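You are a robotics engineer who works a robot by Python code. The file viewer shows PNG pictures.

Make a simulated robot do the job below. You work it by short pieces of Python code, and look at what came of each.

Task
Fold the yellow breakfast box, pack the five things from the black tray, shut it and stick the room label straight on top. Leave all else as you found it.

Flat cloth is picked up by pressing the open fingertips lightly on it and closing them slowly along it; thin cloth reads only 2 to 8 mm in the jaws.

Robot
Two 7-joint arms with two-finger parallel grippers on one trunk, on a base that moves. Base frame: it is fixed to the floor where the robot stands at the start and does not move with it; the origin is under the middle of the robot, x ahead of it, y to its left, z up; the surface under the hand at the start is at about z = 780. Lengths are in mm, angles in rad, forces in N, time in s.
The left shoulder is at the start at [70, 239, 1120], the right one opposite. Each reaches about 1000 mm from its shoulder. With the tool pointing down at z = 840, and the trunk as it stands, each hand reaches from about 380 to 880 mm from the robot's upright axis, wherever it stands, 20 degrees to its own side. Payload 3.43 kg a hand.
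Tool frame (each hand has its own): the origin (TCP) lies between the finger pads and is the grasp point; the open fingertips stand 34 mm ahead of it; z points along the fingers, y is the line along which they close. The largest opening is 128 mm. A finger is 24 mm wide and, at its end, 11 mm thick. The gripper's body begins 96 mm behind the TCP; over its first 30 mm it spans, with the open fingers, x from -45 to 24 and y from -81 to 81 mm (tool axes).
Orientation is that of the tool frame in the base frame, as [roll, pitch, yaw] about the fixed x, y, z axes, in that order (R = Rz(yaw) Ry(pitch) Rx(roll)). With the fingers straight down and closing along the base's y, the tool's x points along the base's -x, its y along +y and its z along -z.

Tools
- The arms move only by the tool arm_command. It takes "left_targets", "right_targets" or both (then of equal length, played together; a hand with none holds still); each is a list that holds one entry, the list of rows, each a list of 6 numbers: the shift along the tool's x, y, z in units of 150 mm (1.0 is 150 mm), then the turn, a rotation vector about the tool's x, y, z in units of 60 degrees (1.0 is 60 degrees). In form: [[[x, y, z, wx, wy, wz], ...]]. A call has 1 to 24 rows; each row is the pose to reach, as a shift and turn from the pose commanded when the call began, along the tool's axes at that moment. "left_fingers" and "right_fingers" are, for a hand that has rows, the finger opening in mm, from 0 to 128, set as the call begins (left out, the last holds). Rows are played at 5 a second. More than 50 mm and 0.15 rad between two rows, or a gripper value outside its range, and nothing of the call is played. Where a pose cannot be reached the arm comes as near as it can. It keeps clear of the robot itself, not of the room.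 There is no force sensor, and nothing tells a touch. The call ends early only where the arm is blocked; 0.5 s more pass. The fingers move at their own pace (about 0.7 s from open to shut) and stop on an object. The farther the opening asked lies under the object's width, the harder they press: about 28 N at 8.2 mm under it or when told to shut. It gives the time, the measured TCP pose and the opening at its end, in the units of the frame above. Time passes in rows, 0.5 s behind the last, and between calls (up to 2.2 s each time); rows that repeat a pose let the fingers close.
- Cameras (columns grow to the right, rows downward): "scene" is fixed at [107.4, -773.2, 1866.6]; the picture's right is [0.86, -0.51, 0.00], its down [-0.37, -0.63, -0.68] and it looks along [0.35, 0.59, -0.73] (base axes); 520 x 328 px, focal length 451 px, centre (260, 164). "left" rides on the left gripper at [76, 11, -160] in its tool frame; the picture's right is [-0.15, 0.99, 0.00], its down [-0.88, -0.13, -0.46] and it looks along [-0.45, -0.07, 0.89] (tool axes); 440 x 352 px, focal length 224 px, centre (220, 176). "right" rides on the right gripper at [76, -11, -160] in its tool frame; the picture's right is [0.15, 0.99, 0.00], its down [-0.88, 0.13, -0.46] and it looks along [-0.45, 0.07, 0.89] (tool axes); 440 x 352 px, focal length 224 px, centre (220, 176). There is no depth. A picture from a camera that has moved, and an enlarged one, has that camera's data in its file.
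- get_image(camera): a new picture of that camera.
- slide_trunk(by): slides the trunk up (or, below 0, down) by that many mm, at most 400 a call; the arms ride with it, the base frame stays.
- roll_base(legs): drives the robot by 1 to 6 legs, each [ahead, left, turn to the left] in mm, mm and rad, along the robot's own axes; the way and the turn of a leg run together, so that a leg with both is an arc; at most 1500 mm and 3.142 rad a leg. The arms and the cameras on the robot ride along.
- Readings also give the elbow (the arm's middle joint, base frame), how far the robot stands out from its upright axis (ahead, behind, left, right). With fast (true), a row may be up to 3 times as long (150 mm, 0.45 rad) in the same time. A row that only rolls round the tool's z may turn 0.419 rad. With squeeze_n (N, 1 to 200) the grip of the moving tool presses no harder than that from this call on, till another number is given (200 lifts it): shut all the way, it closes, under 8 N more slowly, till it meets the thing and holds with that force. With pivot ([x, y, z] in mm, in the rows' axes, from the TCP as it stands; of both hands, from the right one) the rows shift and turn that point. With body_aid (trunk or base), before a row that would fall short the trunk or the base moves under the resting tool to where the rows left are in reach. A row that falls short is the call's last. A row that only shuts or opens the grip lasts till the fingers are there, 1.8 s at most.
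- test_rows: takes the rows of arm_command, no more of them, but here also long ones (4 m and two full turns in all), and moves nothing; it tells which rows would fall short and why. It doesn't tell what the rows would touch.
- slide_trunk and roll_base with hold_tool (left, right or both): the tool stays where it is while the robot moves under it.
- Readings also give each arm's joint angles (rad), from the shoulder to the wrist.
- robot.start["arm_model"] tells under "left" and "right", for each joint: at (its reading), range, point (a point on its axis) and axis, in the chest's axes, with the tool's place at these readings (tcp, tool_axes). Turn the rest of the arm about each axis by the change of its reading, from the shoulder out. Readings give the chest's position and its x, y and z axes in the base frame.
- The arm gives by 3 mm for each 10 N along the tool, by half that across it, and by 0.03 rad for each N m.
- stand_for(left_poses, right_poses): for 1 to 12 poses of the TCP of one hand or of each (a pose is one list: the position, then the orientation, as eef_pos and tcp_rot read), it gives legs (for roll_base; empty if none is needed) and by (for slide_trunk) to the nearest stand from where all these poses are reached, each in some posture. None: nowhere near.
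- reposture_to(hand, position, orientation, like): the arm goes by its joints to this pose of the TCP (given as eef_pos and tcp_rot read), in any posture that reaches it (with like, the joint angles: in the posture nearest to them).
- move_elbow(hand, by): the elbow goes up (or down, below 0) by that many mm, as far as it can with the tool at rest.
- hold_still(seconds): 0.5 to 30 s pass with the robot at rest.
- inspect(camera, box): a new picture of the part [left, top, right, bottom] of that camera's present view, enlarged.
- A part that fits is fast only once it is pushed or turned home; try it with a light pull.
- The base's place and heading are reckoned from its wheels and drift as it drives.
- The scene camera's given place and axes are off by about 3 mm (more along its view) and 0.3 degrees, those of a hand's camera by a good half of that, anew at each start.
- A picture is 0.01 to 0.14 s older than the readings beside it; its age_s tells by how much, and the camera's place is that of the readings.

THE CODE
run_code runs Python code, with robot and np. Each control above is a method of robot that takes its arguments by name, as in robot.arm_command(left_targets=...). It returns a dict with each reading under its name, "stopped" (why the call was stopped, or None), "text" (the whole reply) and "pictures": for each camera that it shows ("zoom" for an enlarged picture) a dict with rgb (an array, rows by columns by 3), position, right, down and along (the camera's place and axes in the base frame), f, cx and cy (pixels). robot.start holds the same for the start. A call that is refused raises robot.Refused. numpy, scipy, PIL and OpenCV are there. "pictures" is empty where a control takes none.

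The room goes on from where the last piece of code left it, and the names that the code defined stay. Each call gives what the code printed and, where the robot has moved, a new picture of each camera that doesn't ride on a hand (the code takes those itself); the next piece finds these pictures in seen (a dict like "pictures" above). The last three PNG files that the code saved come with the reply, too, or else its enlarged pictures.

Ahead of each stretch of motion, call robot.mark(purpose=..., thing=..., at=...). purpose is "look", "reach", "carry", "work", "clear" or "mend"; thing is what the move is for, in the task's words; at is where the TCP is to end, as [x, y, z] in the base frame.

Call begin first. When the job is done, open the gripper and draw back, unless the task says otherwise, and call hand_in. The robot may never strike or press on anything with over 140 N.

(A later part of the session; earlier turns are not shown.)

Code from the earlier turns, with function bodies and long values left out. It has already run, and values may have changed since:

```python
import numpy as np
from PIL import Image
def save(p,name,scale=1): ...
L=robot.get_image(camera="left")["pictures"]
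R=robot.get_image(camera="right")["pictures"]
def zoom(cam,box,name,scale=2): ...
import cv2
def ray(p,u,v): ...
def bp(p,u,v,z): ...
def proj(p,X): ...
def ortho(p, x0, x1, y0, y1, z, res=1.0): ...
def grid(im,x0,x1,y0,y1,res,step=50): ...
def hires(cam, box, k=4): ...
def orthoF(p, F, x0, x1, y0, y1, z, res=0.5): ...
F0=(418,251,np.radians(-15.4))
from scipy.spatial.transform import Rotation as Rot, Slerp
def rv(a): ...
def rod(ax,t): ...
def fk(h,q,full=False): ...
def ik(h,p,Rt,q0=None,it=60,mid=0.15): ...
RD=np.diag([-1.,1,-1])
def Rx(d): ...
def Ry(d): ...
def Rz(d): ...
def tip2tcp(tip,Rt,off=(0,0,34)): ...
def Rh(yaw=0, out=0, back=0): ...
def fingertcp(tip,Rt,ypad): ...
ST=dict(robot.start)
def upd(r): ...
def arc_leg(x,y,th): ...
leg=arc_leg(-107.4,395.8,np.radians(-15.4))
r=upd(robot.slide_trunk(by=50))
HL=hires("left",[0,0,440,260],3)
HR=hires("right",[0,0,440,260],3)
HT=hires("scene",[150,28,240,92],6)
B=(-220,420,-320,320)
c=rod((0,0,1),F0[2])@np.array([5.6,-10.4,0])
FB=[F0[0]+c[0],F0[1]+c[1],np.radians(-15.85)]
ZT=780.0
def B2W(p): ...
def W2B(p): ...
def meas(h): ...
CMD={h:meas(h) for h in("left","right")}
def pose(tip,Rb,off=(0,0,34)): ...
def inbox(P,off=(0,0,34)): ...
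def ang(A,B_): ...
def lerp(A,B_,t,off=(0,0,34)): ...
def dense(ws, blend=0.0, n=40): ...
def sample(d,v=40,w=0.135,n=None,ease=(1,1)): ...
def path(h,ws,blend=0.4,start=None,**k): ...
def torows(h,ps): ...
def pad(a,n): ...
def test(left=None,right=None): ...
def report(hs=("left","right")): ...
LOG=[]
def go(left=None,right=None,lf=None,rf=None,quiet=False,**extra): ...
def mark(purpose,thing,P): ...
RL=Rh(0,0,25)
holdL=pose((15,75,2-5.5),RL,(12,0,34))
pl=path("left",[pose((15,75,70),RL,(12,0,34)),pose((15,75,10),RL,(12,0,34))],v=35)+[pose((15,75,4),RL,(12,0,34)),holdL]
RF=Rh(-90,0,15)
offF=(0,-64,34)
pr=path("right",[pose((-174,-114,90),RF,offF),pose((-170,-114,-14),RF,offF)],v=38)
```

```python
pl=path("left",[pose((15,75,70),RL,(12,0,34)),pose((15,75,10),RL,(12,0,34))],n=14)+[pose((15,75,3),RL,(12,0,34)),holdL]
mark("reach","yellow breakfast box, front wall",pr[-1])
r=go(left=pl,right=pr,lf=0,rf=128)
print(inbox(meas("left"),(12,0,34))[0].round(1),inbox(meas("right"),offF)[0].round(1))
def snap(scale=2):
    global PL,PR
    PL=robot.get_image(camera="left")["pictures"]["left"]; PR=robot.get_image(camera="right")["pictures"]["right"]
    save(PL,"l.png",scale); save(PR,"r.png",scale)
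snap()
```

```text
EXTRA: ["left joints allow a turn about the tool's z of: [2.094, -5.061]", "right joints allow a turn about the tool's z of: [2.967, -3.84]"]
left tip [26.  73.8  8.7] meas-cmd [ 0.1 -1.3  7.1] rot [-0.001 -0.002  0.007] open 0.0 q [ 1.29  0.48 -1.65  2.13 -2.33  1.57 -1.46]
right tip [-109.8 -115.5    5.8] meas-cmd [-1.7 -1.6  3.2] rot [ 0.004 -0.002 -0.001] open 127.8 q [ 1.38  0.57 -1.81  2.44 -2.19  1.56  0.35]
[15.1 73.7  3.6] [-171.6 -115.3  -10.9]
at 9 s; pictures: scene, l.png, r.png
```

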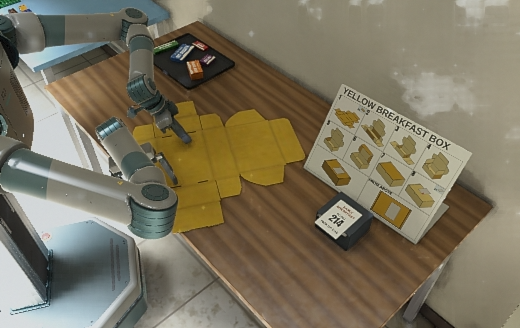

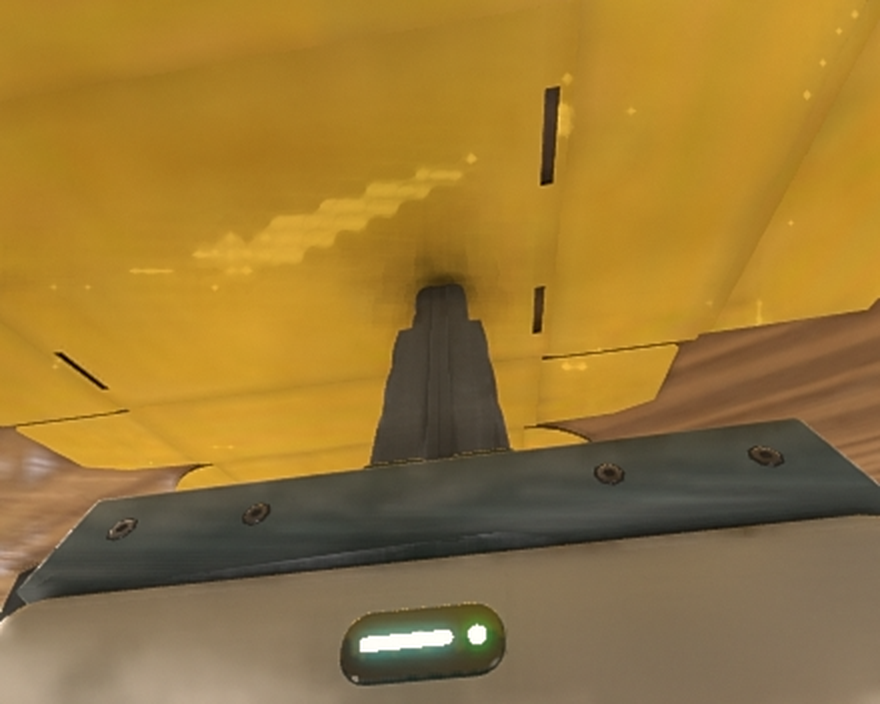

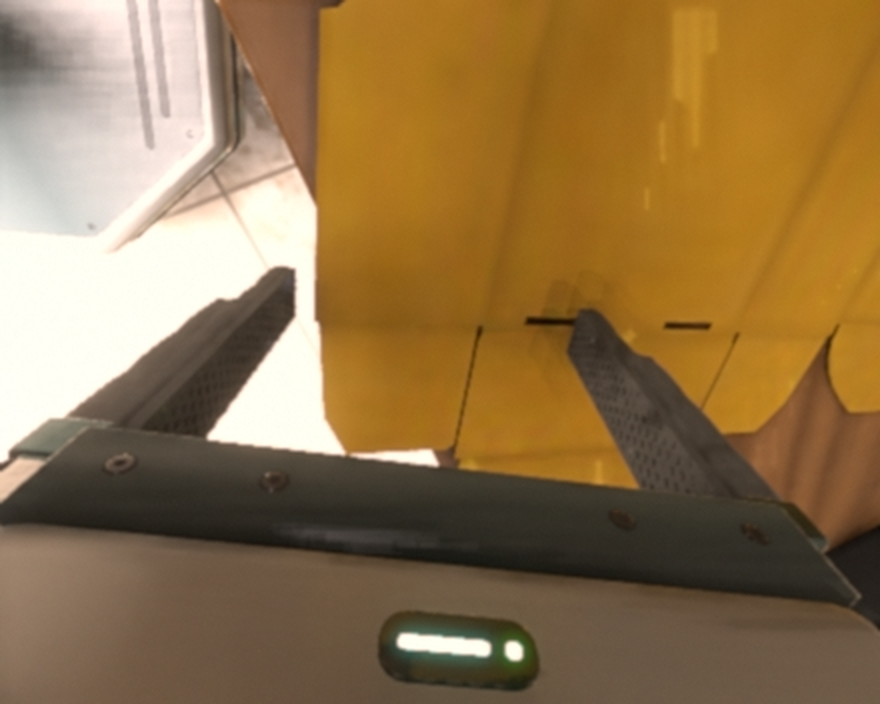

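```python
r=upd(robot.get_image(camera="right")); print(r["text"])
report()
HR=hires("right",[100,0,440,240],3)
HL=hires("left",[0,0,440,240],3)
B=(-200,150,-260,200)
for n,p in (("z1.png",HR),("z2.png",HL)):
    Image.fromarray(grid(orthoF(p,FB,*B,782,0.4),*B,0.4,20)).save(n)
```

```text
taken
left tip [26.  73.8  8.7] meas-cmd [ 0.1 -1.3  7.1] rot [-0.001 -0.002  0.007] open 0.0 q [ 1.29  0.48 -1.65  2.13 -2.33  1.57 -1.46]
right tip [-109.8 -115.5    5.8] meas-cmd [-1.7 -1.6  3.2] rot [ 0.004 -0.002 -0.001] open 127.8 q [ 1.38  0.57 -1.81  2.44 -2.19  1.56  0.35]
at 9 s; pictures: z1.png, z2.png
```

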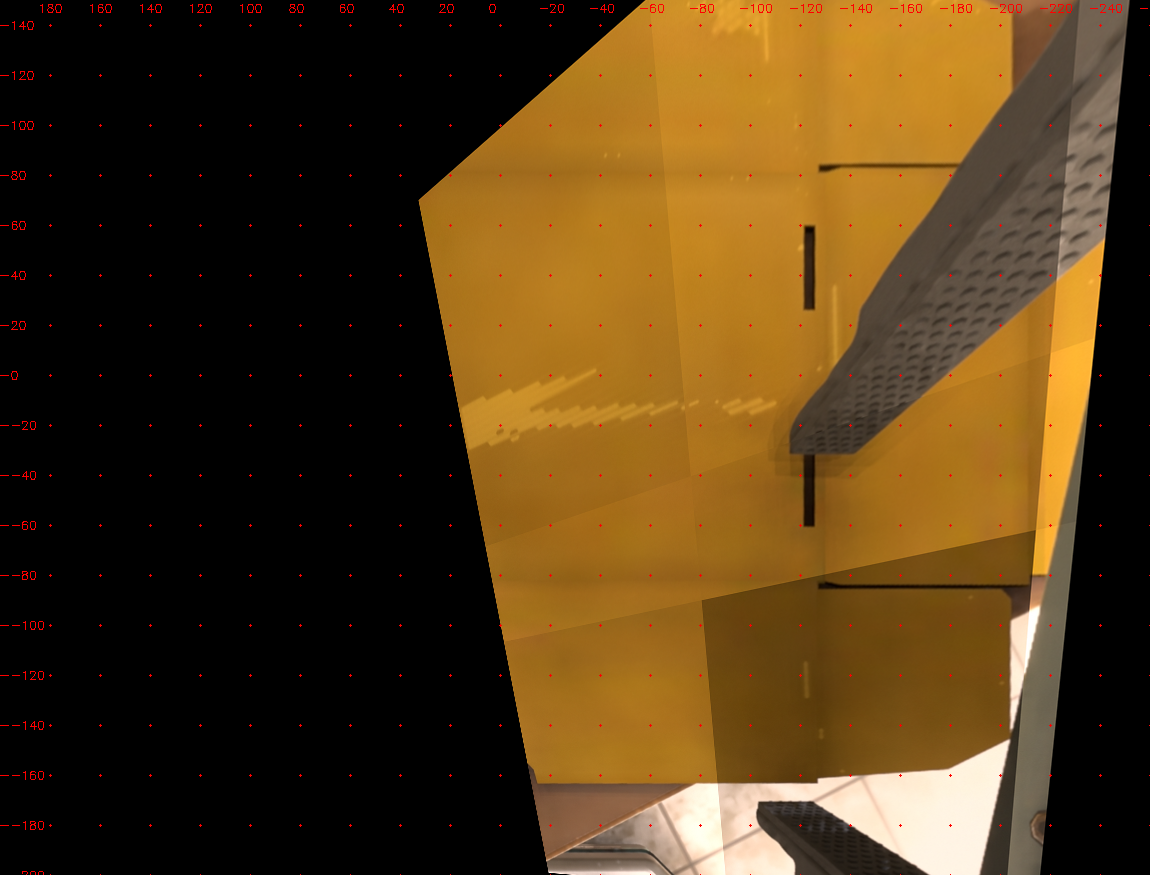

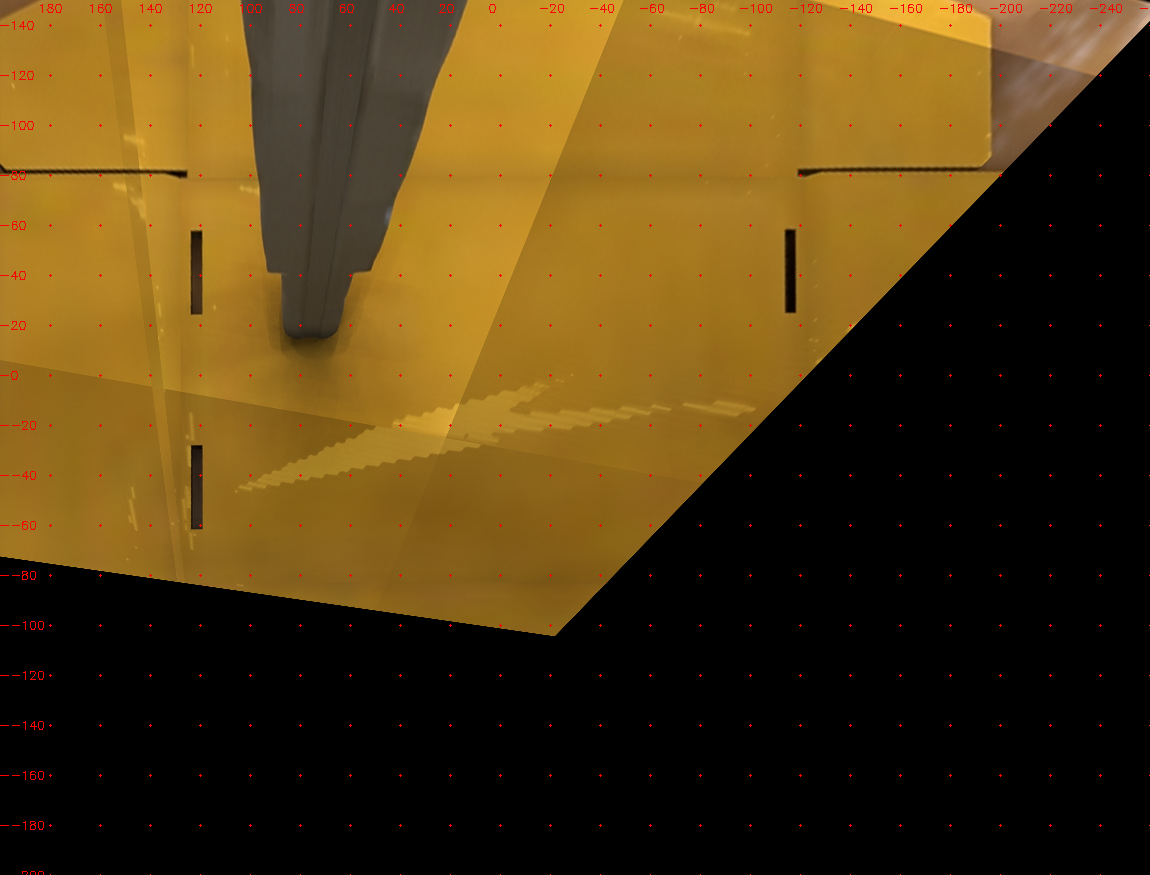

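```python
def camT(p): return np.array(p["position"],float),np.array([p["right"],p["down"],p["along"]],float).T
MNT={}
for h,p in(("left",L["left"]),("right",R["right"])):
    p0=np.array(robot.start[h+"_eef_pos"]); R0=Rot.from_euler("xyz",robot.start[h+"_tcp_rot"]).as_matrix()
    c,Rc=camT(p); MNT[h]=(R0.T@(c-p0),R0.T@Rc); print(h,MNT[h][0].round(2),MNT[h][1].T.round(4).tolist())
for h,p in(("left",HL),("right",HR)):
    p0,R0=meas(h); c,Rc=camT(p); print(h,(R0.T@(c-p0)).round(2),(R0.T@Rc).T.round(4).tolist())
za=zoom("right",[125,120,175,160],"z1.png",2); zb=zoom("right",[270,145,320,185],"z2.png",2)
p0,R0=meas("right")
for z,sg in((za,-1),(zb,1)):
    print([ (proj(z,p0+R0@np.array([x,sg*63.9,34]))*2).round(0) for x in(12,-12)],z["f"],z["cx"],z["cy"])
```

```text
left [  76.83   12.99 -158.62] [[-0.1478, 0.989, 0.0014], [-0.8796, -0.1308, -0.4575], [-0.4522, -0.0688, 0.8893]]
right [  77.07  -12.78 -160.47] [[0.1476, 0.989, -0.0002], [-0.8785, 0.1311, -0.4593], [-0.4542, 0.0678, 0.8883]]
left [  77.35   12.54 -158.14] [[-0.1475, 0.9891, 0.0015], [-0.8809, -0.1306, -0.4551], [-0.4498, -0.0684, 0.8905]]
right [  74.39   -8.89 -157.98] [[0.148, 0.989, 0.0013], [-0.879, 0.1321, -0.458], [-0.4531, 0.0667, 0.8889]]
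[array([389., 169.]), array([389., 616.])] 1975.8 836.0 492.8
[array([342.,  90.]), array([215., 502.])] 1975.8 -440.0 272.8
at 9 s; pictures: z1.png, z2.png
```

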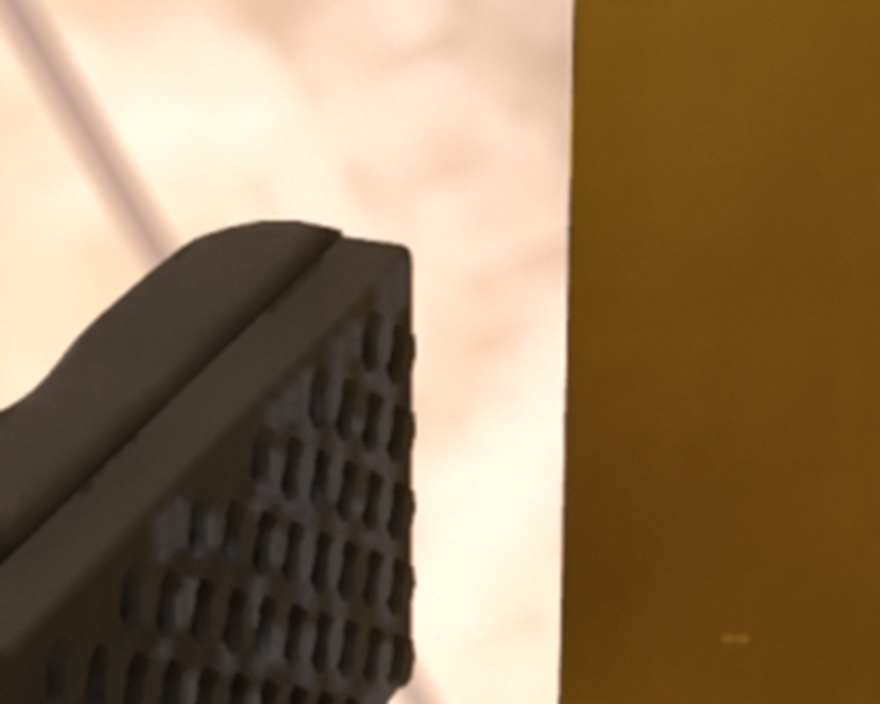

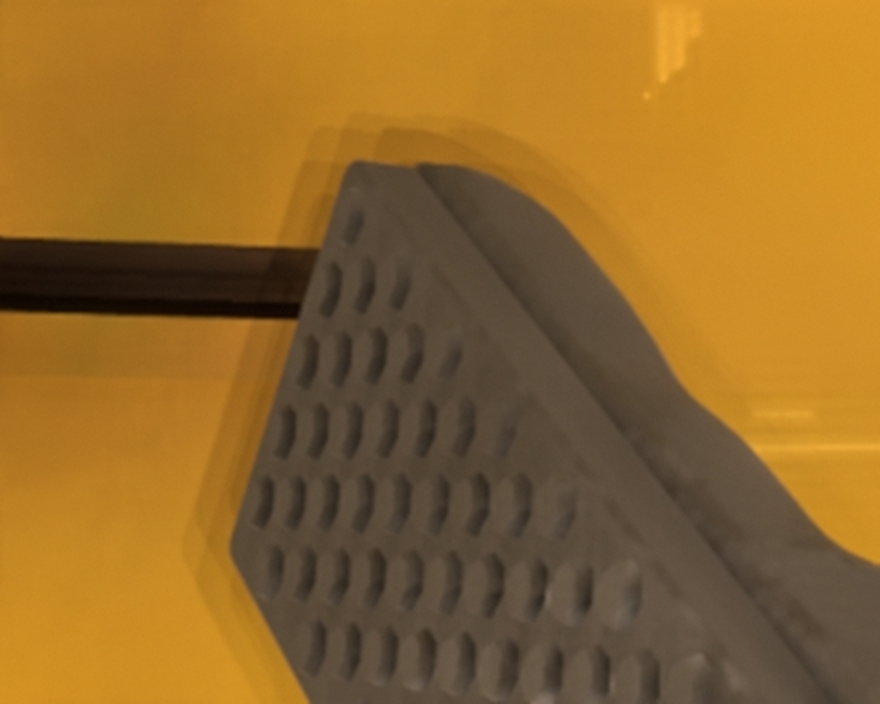

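```python
def projT(z,Xt,mnt,k=2):
    X=mnt[1].T@(np.asarray(Xt,float)-mnt[0]); return np.array([z["cx"]+z["f"]*X[0]/X[2],z["cy"]+z["f"]*X[1]/X[2]])*k
for nm,mt in(("start",MNT["right"]),("nominal",(np.array([76,-11,-160.]),MNT["right"][1]))):
    print(nm,[[projT(z,[x,sg*64,34],mt).round(0).tolist() for x in(12,-12)] for z,sg in((za,-1),(zb,1))])
def fromcam(h,p,mt=None):
    c,Rc=camT(p); mt=mt or MNT[h]; R0=Rc@mt[1].T; U,_,V=np.linalg.svd(R0); R0=U@V; return c-R0@mt[0],R0
for h,p in(("left",HL),("right",HR)):
    P=fromcam(h,p); print(h,(rod((0,0,1),-FB[2])@(P[0]-CMD[h][0])).round(1),Rot.from_matrix(P[1]@CMD[h][1].T).as_rotvec().round(4))
zc_=zoom("left",[195,125,245,165],"z1.png",2)
for nm,mt in(("start",MNT["left"]),("nominal",(np.array([76,11,-160.]),MNT["left"][1]))):
    print(nm,[projT(zc_,X,mt).round(0).tolist() for X in([12,0,34],[12,-11,34],[12,11,34],[12,0,0])])
print({k:v for k,v in robot.get_image(camera="left").items() if k!="pictures"})
```

```text
start [[[474.0, 213.0], [469.0, 651.0]], [[383.0, 125.0], [255.0, 528.0]]]
nominal [[[436.0, 190.0], [433.0, 631.0]], [[358.0, 105.0], [232.0, 510.0]]]
left [-0.5 -1.7  6.1] [-0.0001  0.0011  0.0072]
right [ 2.5 -4.1  1.6] [ 0.0048 -0.0016 -0.0005]
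start [[381.0, 321.0], [169.0, 351.0], [595.0, 291.0], [370.0, 578.0]]
nominal [[418.0, 292.0], [206.0, 322.0], [631.0, 261.0], [413.0, 542.0]]
{'stopped': None, 'text': 'taken', 'taken': ''}
at 9 s; pictures: z1.png
```

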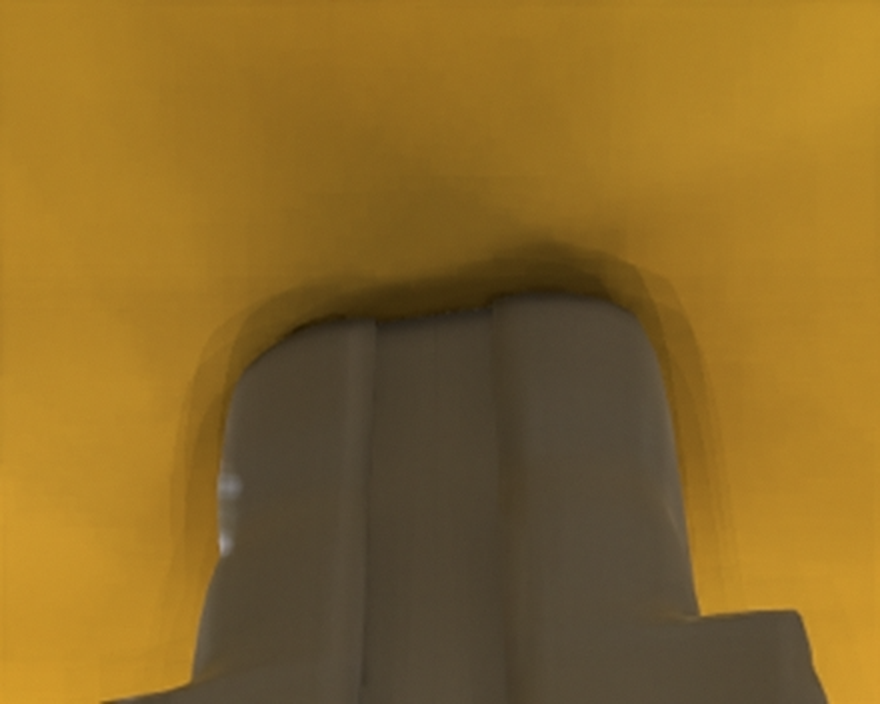

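```python
MNT2={"right":(np.array([76,-11,-160.])-MNT["right"][1]@np.array([-0.75,2.6,0]),MNT["right"][1]),
      "left":(np.array([76,11,-160.])-MNT["left"][1]@np.array([1.0,1.0,0]),MNT["left"][1])}
def recam(h,p,P=None):
    # the picture's camera, placed from a tool pose (default: the commanded one) and the calibrated mount
    P=P or CMD[h]; q=dict(p); Rc=P[1]@MNT2[h][1]
    q["position"]=P[0]+P[1]@MNT2[h][0]; q["right"],q["down"],q["along"]=Rc.T; return q
def sd(a): return np.sin(np.radians(a))
def cd(a): return np.cos(np.radians(a))
def frontp(th):
    if th<=75:
        it=np.interp(th,[0,20,40,75],[0.5,2,2.5,0])
        e=np.array([-82-80*cd(th),-113,1.5+80*sd(th)])
        t=e+15*np.array([sd(15),0,-cd(15)])+it*np.array([cd(15),0,sd(15)])
    else: t=np.array([-82-65*cd(th),-113,1.5+65*sd(th)])
    return pose(t,RF,offF)
pr=[lerp(CMD["right"],frontp(0),0.7),frontp(0)]+[frontp(t) for t in(5,13,23,34,46,58,70,82,94,104,110,112,112)]
test(right=pr)
mark("work","yellow breakfast box, front wall",pr[-1])
r=go(right=pr)
snap()
```

```text
n 15 every row is in reach
EXTRA: ["right joints allow a turn about the tool's z of: [3.142, -3.142]"]
left tip [26.7 71.5  8.8] meas-cmd [ 0.6 -3.3  7.1] rot [-0.007 -0.007  0.003] open 0.0 q [ 1.29  0.48 -1.64  2.13 -2.33  1.57 -1.46]
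right tip [   2.5 -113.9   80. ] meas-cmd [-1.7 -1.1  1.6] rot [ 0.004  0.    -0.001] open 127.8 q [ 1.55  0.59 -1.68  2.17 -1.92  1.49  0.04]
at 12 s; pictures: scene, l.png, r.png
```

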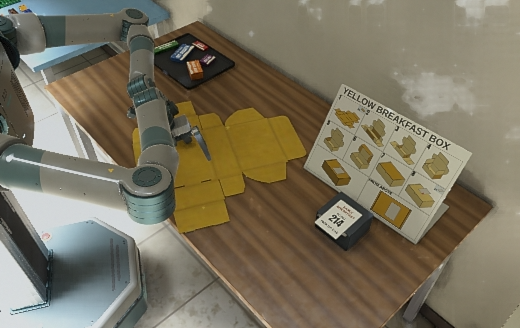

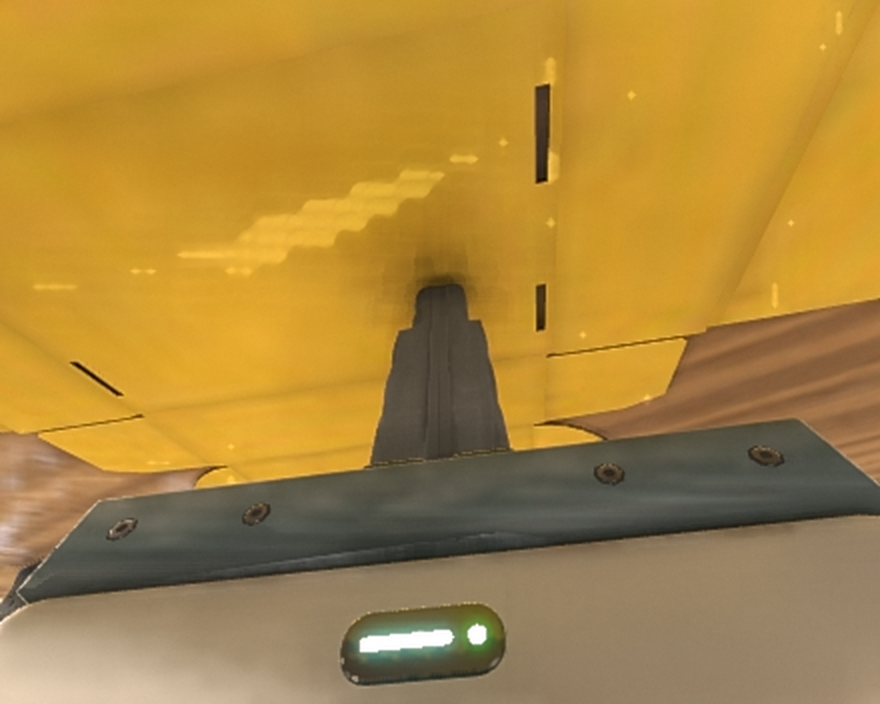

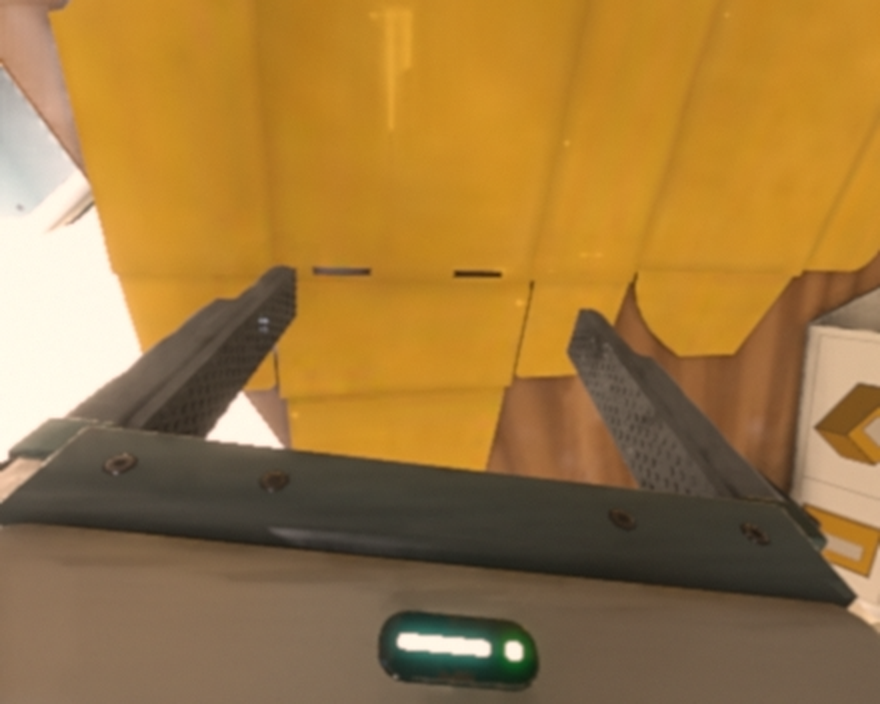

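```python
HR=hires("right",[0,0,440,240],3)
HL=hires("left",[0,0,440,240],3)
B=(-200,420,-320,220)
for n,p in (("z1.png",recam("right",HR)),("z2.png",recam("left",HL,meas("left")))):
    Image.fromarray(grid(orthoF(p,FB,*B,782,0.5),*B,0.5,20)).save(n)
z=zoom("scene",[125,110,265,240],"z3.png",2)
```

```text
at 12 s; pictures: z1.png, z2.png, z3.png
```

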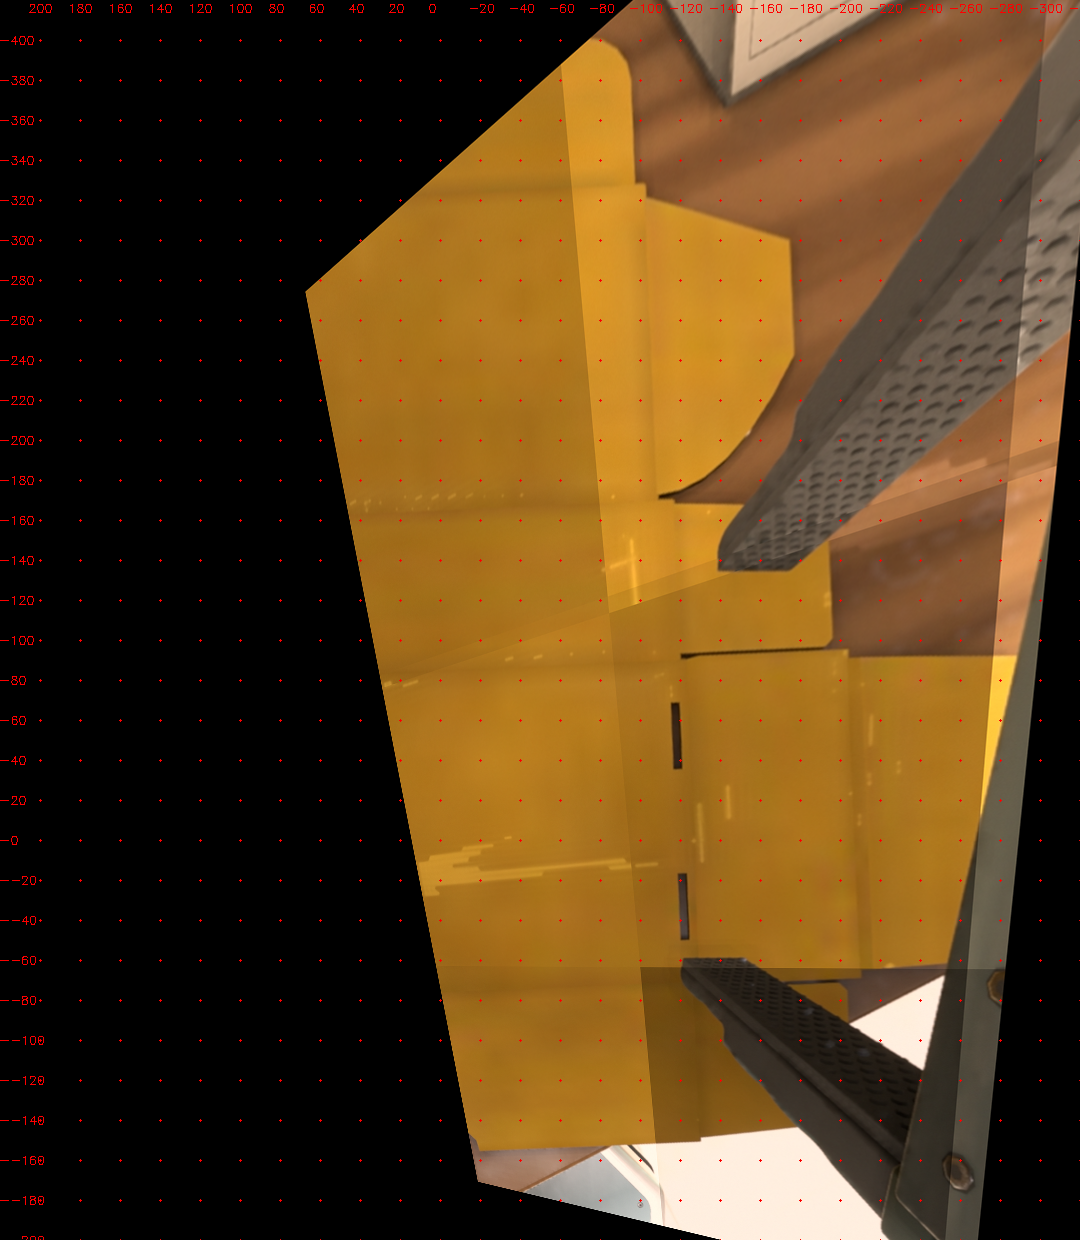

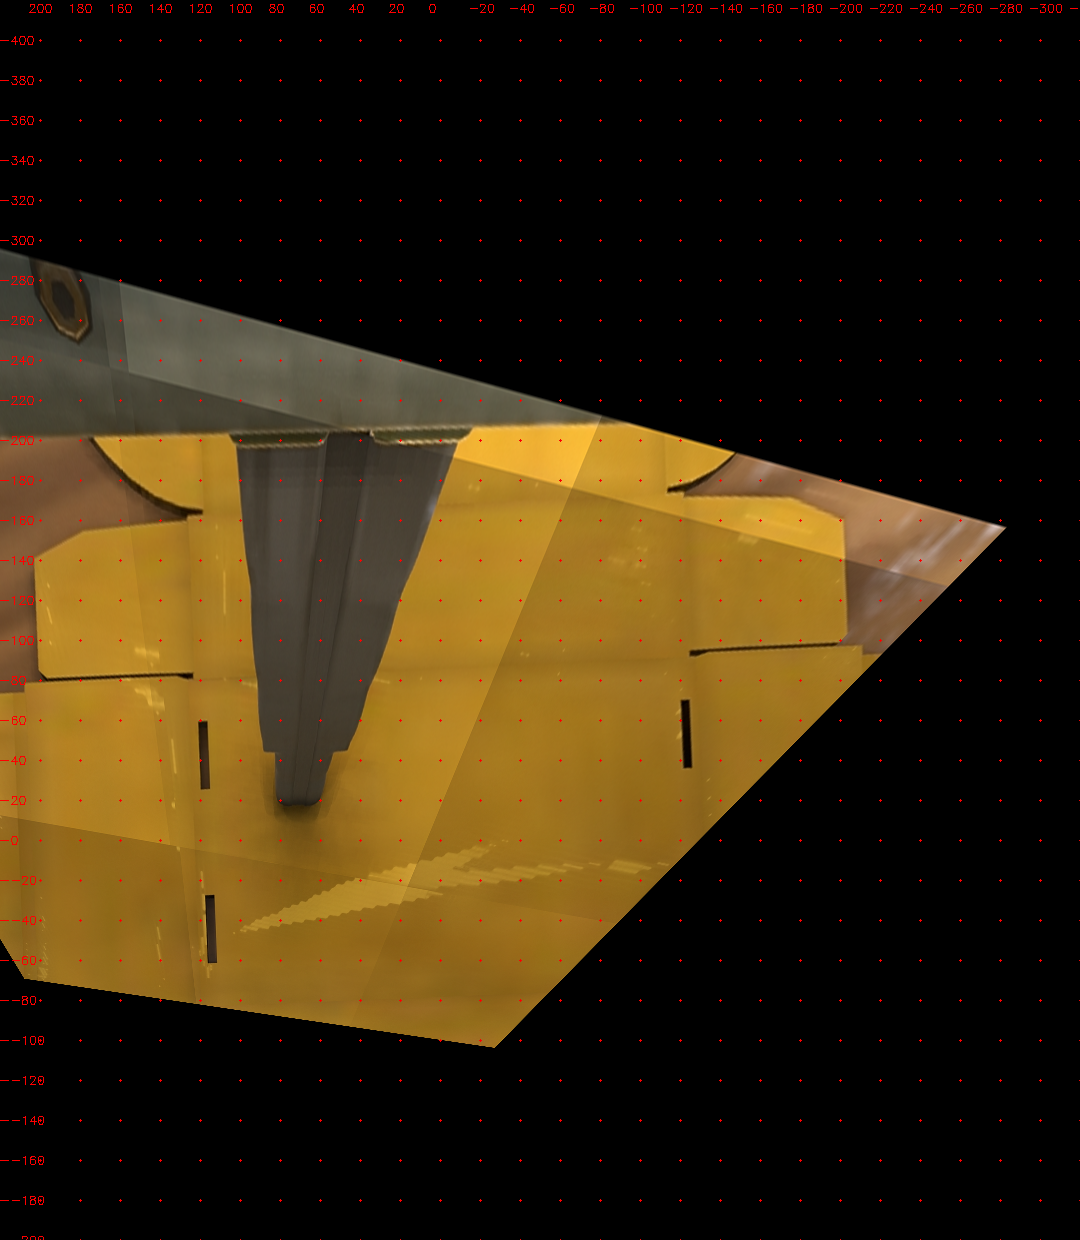

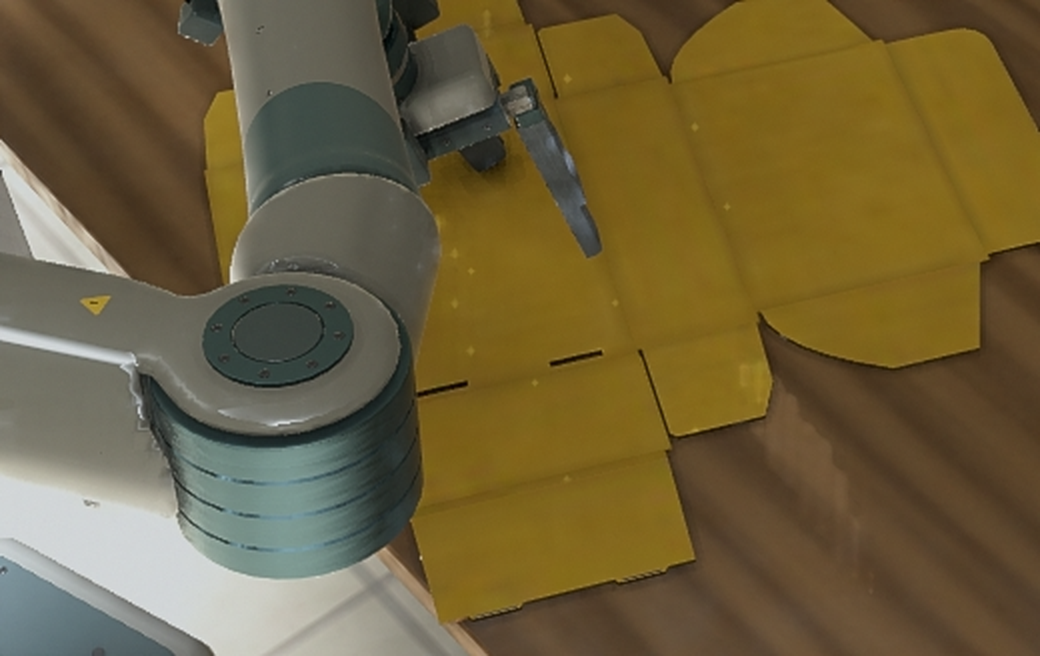

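```python
def shiftF(du,dv,dth):
    c=rod((0,0,1),FB[2])@np.array([du,dv,0]); FB[0]+=c[0]; FB[1]+=c[1]; FB[2]+=np.radians(dth)
shiftF(4.6,-0.8,2.4)
AL=19
RF=Rh(-90,0,AL)
def frontp(th,d=22):
    t1=90-AL
    if th<=t1:
        it=np.interp(th,[0,15,40,t1],[1.0,2.5,3,0])
        e=np.array([-82-80*cd(th),-116,1.5+80*sd(th)])
        t=e+d*np.array([sd(AL),0,-cd(AL)])+it*np.array([cd(AL),0,sd(AL)])
    else: t=np.array([-82-(80-d)*cd(th),-116,1.5+(80-d)*sd(th)])
    return pose(t,RF,offF)
pr=path("right",[pose((-172,-116,45),RF,offF),pose((-168,-116,-19),RF,offF)],n=9)+[lerp(pose((-168,-116,-19),RF,offF),frontp(0),0.6),frontp(0)]+[frontp(t) for t in(4,10,18,27,33,35)]
cl=CMD["left"]; up=(cl[0]+[0,0,20],cl[1])
holdL=pose((5,40,-6),RD)
pl=[up]+path("left",[pose((5,40,14),RD)],start=up,n=5,ease=(0,1))+[pose((5,40,3),RD),holdL]
test(left=pl,right=pr)
```

```text
n 17 every row is in reach
at 12 s; pictures: scene
```

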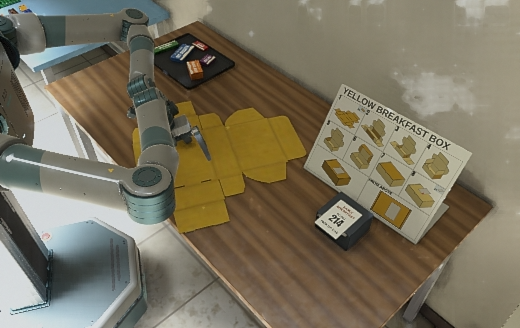

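```python
mark("mend","yellow breakfast box, front wall",pr[-1])
r=go(left=pl,right=pr,lf=110)
snap()
```

```text
EXTRA: ["left joints allow a turn about the tool's z of: [1.396, -4.887]", "right joints allow a turn about the tool's z of: [2.967, -3.665]"]
left tip [ 6.6 37.2  2.6] meas-cmd [ 1.5 -2.8  8.6] rot [-0.    -0.004  0.007] open 109.9 q [ 1.3   0.37 -1.53  1.8  -1.84  1.57 -1.66]
right tip [ -80.4 -118.2   50.2] meas-cmd [-3.1 -2.   1.9] rot [-0.008  0.004  0.005] open 127.8 q [ 1.47  0.6  -1.76  2.42 -2.13  1.55  0.23]
at 16 s; pictures: scene, l.png, r.png
```

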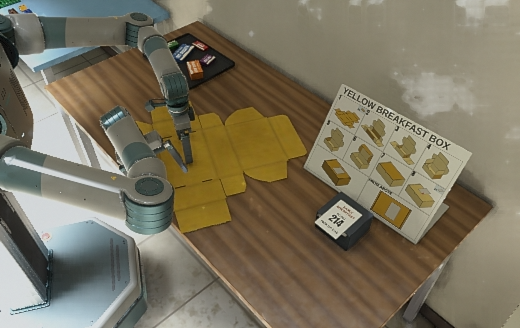

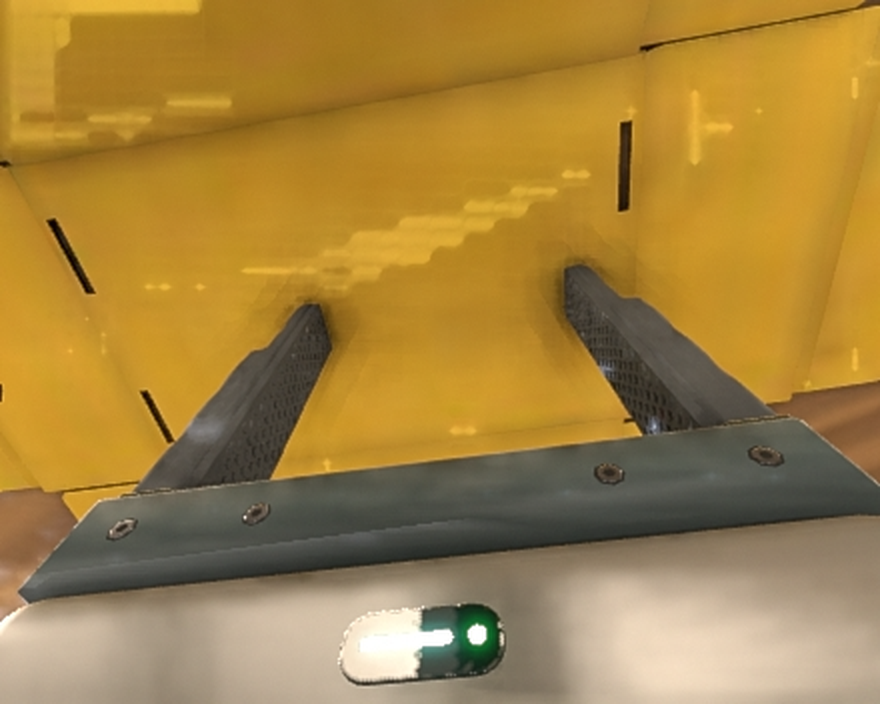

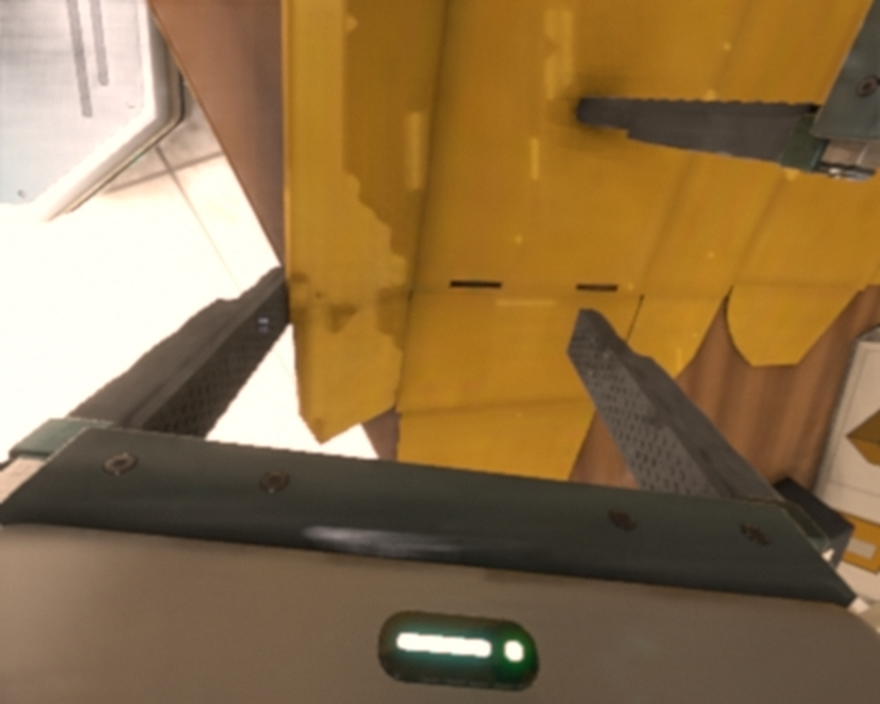

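```python
z=zoom("right",[110,110,190,174],"z1.png",2)
for zz in(34,24,14,4): print(zz,[projT(z,[x,-64,zz],MNT2["right"]).round(0).tolist() for x in(12,-12)])
HR=hires("right",[100,0,440,240],3)
B=(-200,320,-320,60)
Image.fromarray(grid(orthoF(recam("right",HR,meas("right")),FB,*B,782,0.5),*B,0.5,20)).save("z2.png")
```

```text
34 [[428.0, 261.0], [427.0, 535.0]]
24 [[391.0, 299.0], [392.0, 583.0]]
14 [[351.0, 341.0], [354.0, 636.0]]
4 [[306.0, 388.0], [312.0, 694.0]]
at 16 s; pictures: z1.png, z2.png
```

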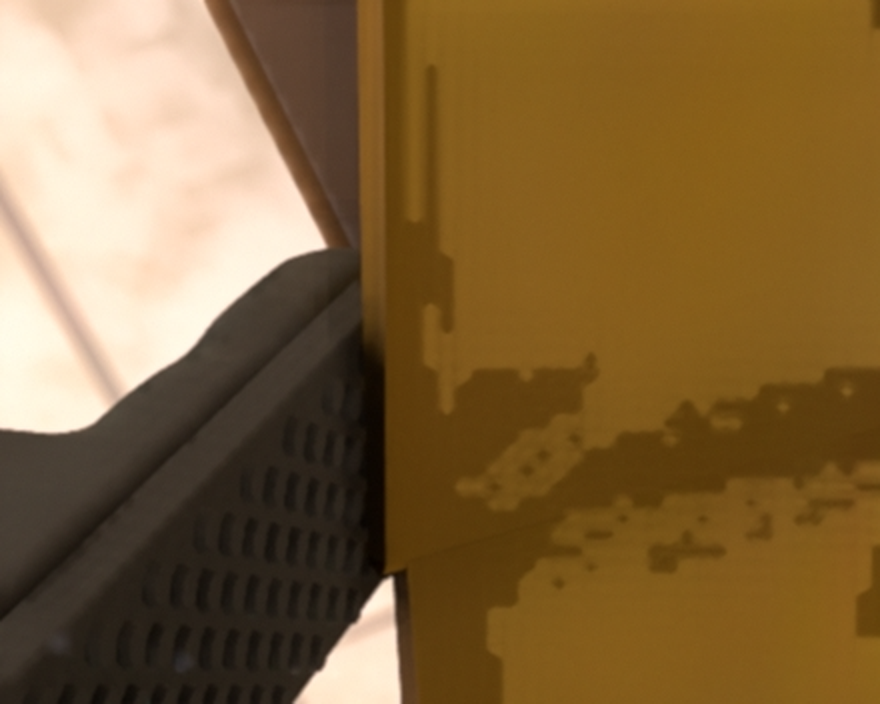

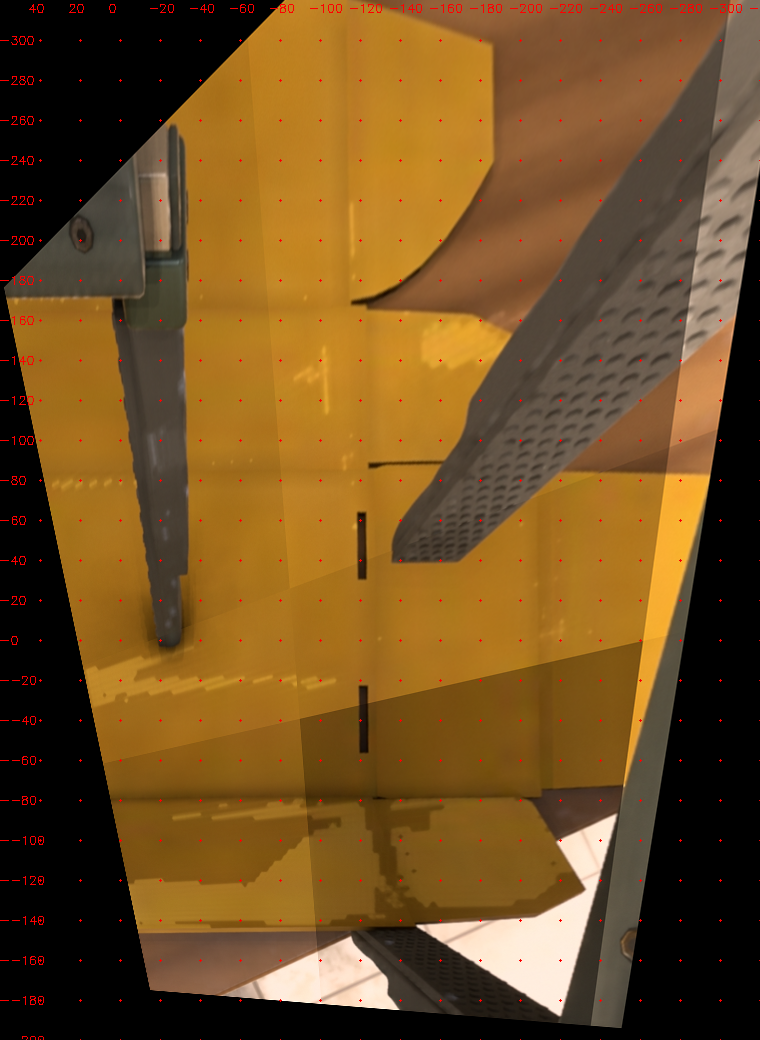

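```python
shiftF(3.0,-0.5,0.5)
pr=[frontp(t,20) for t in(40,50,62,74,86,97,106,112,114)]
mark("work","yellow breakfast box, front wall",pr[-1])
r=go(right=pr)
snap()
```

```text
EXTRA: ["right joints allow a turn about the tool's z of: [3.316, -3.316]"]
left tip [ 4.4 37.4  2.6] meas-cmd [ 1.8 -3.1  8.6] rot [-0.    -0.006  0.009] open 109.9 q [ 1.31  0.37 -1.54  1.8  -1.83  1.56 -1.66]
right tip [  -0.7 -116.2   80.8] meas-cmd [-3.4 -0.2  3.7] rot [ 0.001  0.005 -0.004] open 127.8 q [ 1.56  0.61 -1.72  2.2  -2.    1.45  0.01]
at 18 s; pictures: scene, l.png, r.png
```

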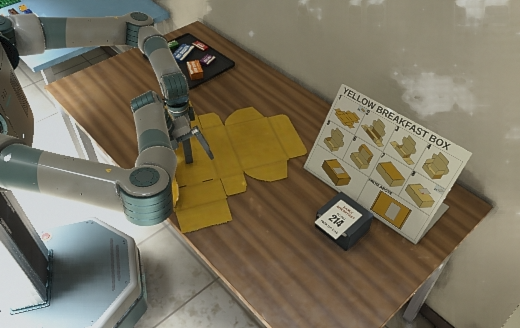

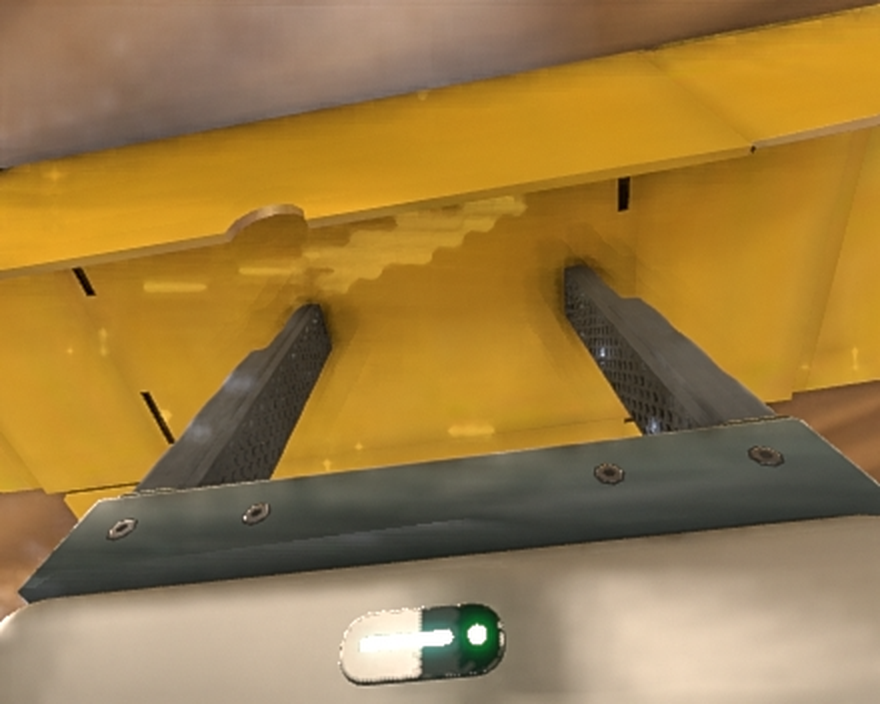

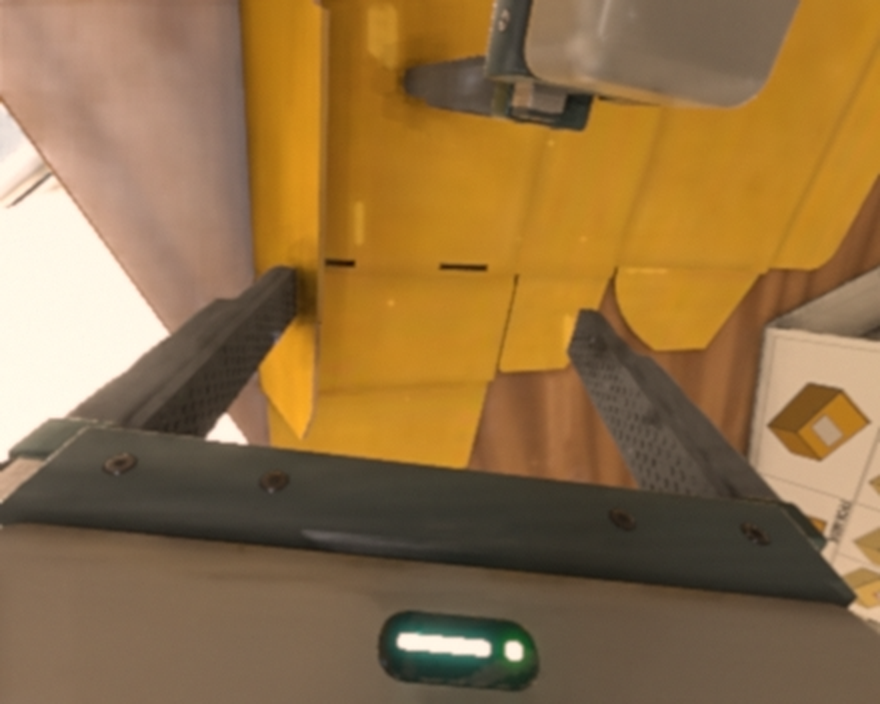

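```python
def Tm(Rm=np.eye(3),t=(0,0,0)):
    T=np.eye(4); T[:3,:3]=Rm; T[:3,3]=t; return T
def hinge(pt,ax,deg):
    Rm=rod(ax,np.radians(deg)); pt=np.array(pt,float); return Tm(Rm,pt-Rm@pt)
ANG=dict(front=0,back=0,lid=0,tuck=0,dR=0,dL=0,fR=0,fL=0,bR=0,bL=0,sR=0,sL=0,iR=0,iL=0)
def panels(A=None,zh=1.0):
    A={**ANG,**(A or {})}; out={}
    def add(n,T,pts): out[n]=(T@np.array([[a,b,zh,1] for a,b in pts],float).T).T[:,:3]
    I=np.eye(4)
    add("base",I,[(-82,-125),(82,-125),(82,125),(-82,125)])
    for s in(1,-1):
        for a,b in((26.3,59.5),(-59.5,-26.3)): add("slot%d%d"%(s,a),I,[(a,s*117),(b,s*117),(b,s*121.3),(a,s*121.3)])
    Tf=hinge((-82,0,zh),(0,1,0),A["front"]); Tb=hinge((82,0,zh),(0,-1,0),A["back"])
    add("front",Tf,[(-82,-123),(-162,-123),(-162,123),(-82,123)]); add("back",Tb,[(82,-123),(162,-123),(162,123),(82,123)])
    Tl=Tb@hinge((162,0,zh),(0,-1,0),A["lid"]); add("lid",Tl,[(162,-115),(322,-115),(322,115),(162,115)])
    add("tuck",Tl@hinge((322,0,zh),(0,-1,0),A["tuck"]),[(322,-110),(380,-110),(392,-105),(398,-92),(398,92),(392,105),(380,110),(322,110)])
    for s,n in((1,"L"),(-1,"R")):
        ear=[(85,123),(85,196),(89,200),(145,200),(157,175),(160,123)]
        add("f"+n,Tf@hinge((0,s*123,zh),(s,0,0),A["f"+n]),[(-a,s*b) for a,b in ear])
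        add("b"+n,Tb@hinge((0,s*123,zh),(s,0,0),A["b"+n]),[(a,s*b) for a,b in ear])
        add("d"+n,Tl@hinge((0,s*115,zh),(s,0,0),A["d"+n]),[(a,s*b) for a,b in[(165,115),(170,133),(184,152),(205,169),(233,186),(290,186),(315,115)]])
        Ts=hinge((0,s*126,zh),(s,0,0),A["s"+n]); add("s"+n,Ts,[(-83,s*126),(-83,s*207),(83,s*207),(83,s*126)])
        Tt=Ts@hinge((0,s*207,zh),(s,0,0),A["i"+n]/2); Ti=Tt@hinge((0,s*213,zh),(s,0,0),A["i"+n]/2)
        add("i"+n,Ti,[(-79,s*213),(-76,s*292.5),(76,s*292.5),(79,s*213)])
    return out
def overlay(p,name,A=None,k=2,col=(0,0,255),extra=None):
    im=cv2.resize(p["rgb"].astype(np.uint8),None,fx=k,fy=k,interpolation=cv2.INTER_CUBIC)
    PP=list(panels(A).values())+list(extra or [])
    for P in PP:
        W=np.array([B2W(x) for x in P])
        for a,b in zip(W,np.roll(W,-1,0)):
            seg=a+np.linspace(0,1,12)[:,None]*(b-a)
            ok=((seg-np.array(p["position"]))@np.array(p["along"]))>15
            uv=proj(p,seg)*k
            for i in range(11):
                if ok[i] and ok[i+1] and np.abs(uv[i:i+2]).max()<1e4: cv2.line(im,tuple((uv[i]*8).astype(int).tolist()),tuple((uv[i+1]*8).astype(int).tolist()),col,1,cv2.LINE_AA,3)
    Image.fromarray(im).save(name)
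def fitang(p,key,panel,idx,uv,A=None,rng=(-30,190)):
    # angle at which corner idx of the panel comes nearest to pixel uv
    ts=np.arange(*rng,0.5); e=[np.linalg.norm(proj(p,B2W(panels({**(A or{}),key:t})[panel][idx]))-np.array(uv)) for t in ts]
    i=int(np.argmin(e)); return ts[i],round(e[i],1)
PL0=recam("left",PL,meas("left"))
print("held",fitang(PL0,"front","front",1,(753/2,150/2)))
overlay(PL0,"z1.png",dict(front=114))
pr=[frontp(t,20) for t in(106,94,82,76)]
mark("clear","yellow breakfast box, front wall",pr[-1])
r=go(right=pr); snap()
```

```text
held (np.float64(189.5), np.float64(324.4))
EXTRA: ["right joints allow a turn about the tool's z of: [3.142, -3.491]"]
left tip [ 4.4 37.4  2.6] meas-cmd [ 1.8 -3.1  8.6] rot [-0.    -0.006  0.009] open 109.9 q [ 1.31  0.37 -1.54  1.8  -1.83  1.56 -1.66]
right tip [ -37.3 -118.6   83.2] meas-cmd [-1.3 -2.5  2.6] rot [-0.001 -0.001 -0.001] open 127.8 q [ 1.56  0.62 -1.71  2.31 -2.02  1.5   0.11]
at 19 s; pictures: scene, z1.png, l.png, r.png
```

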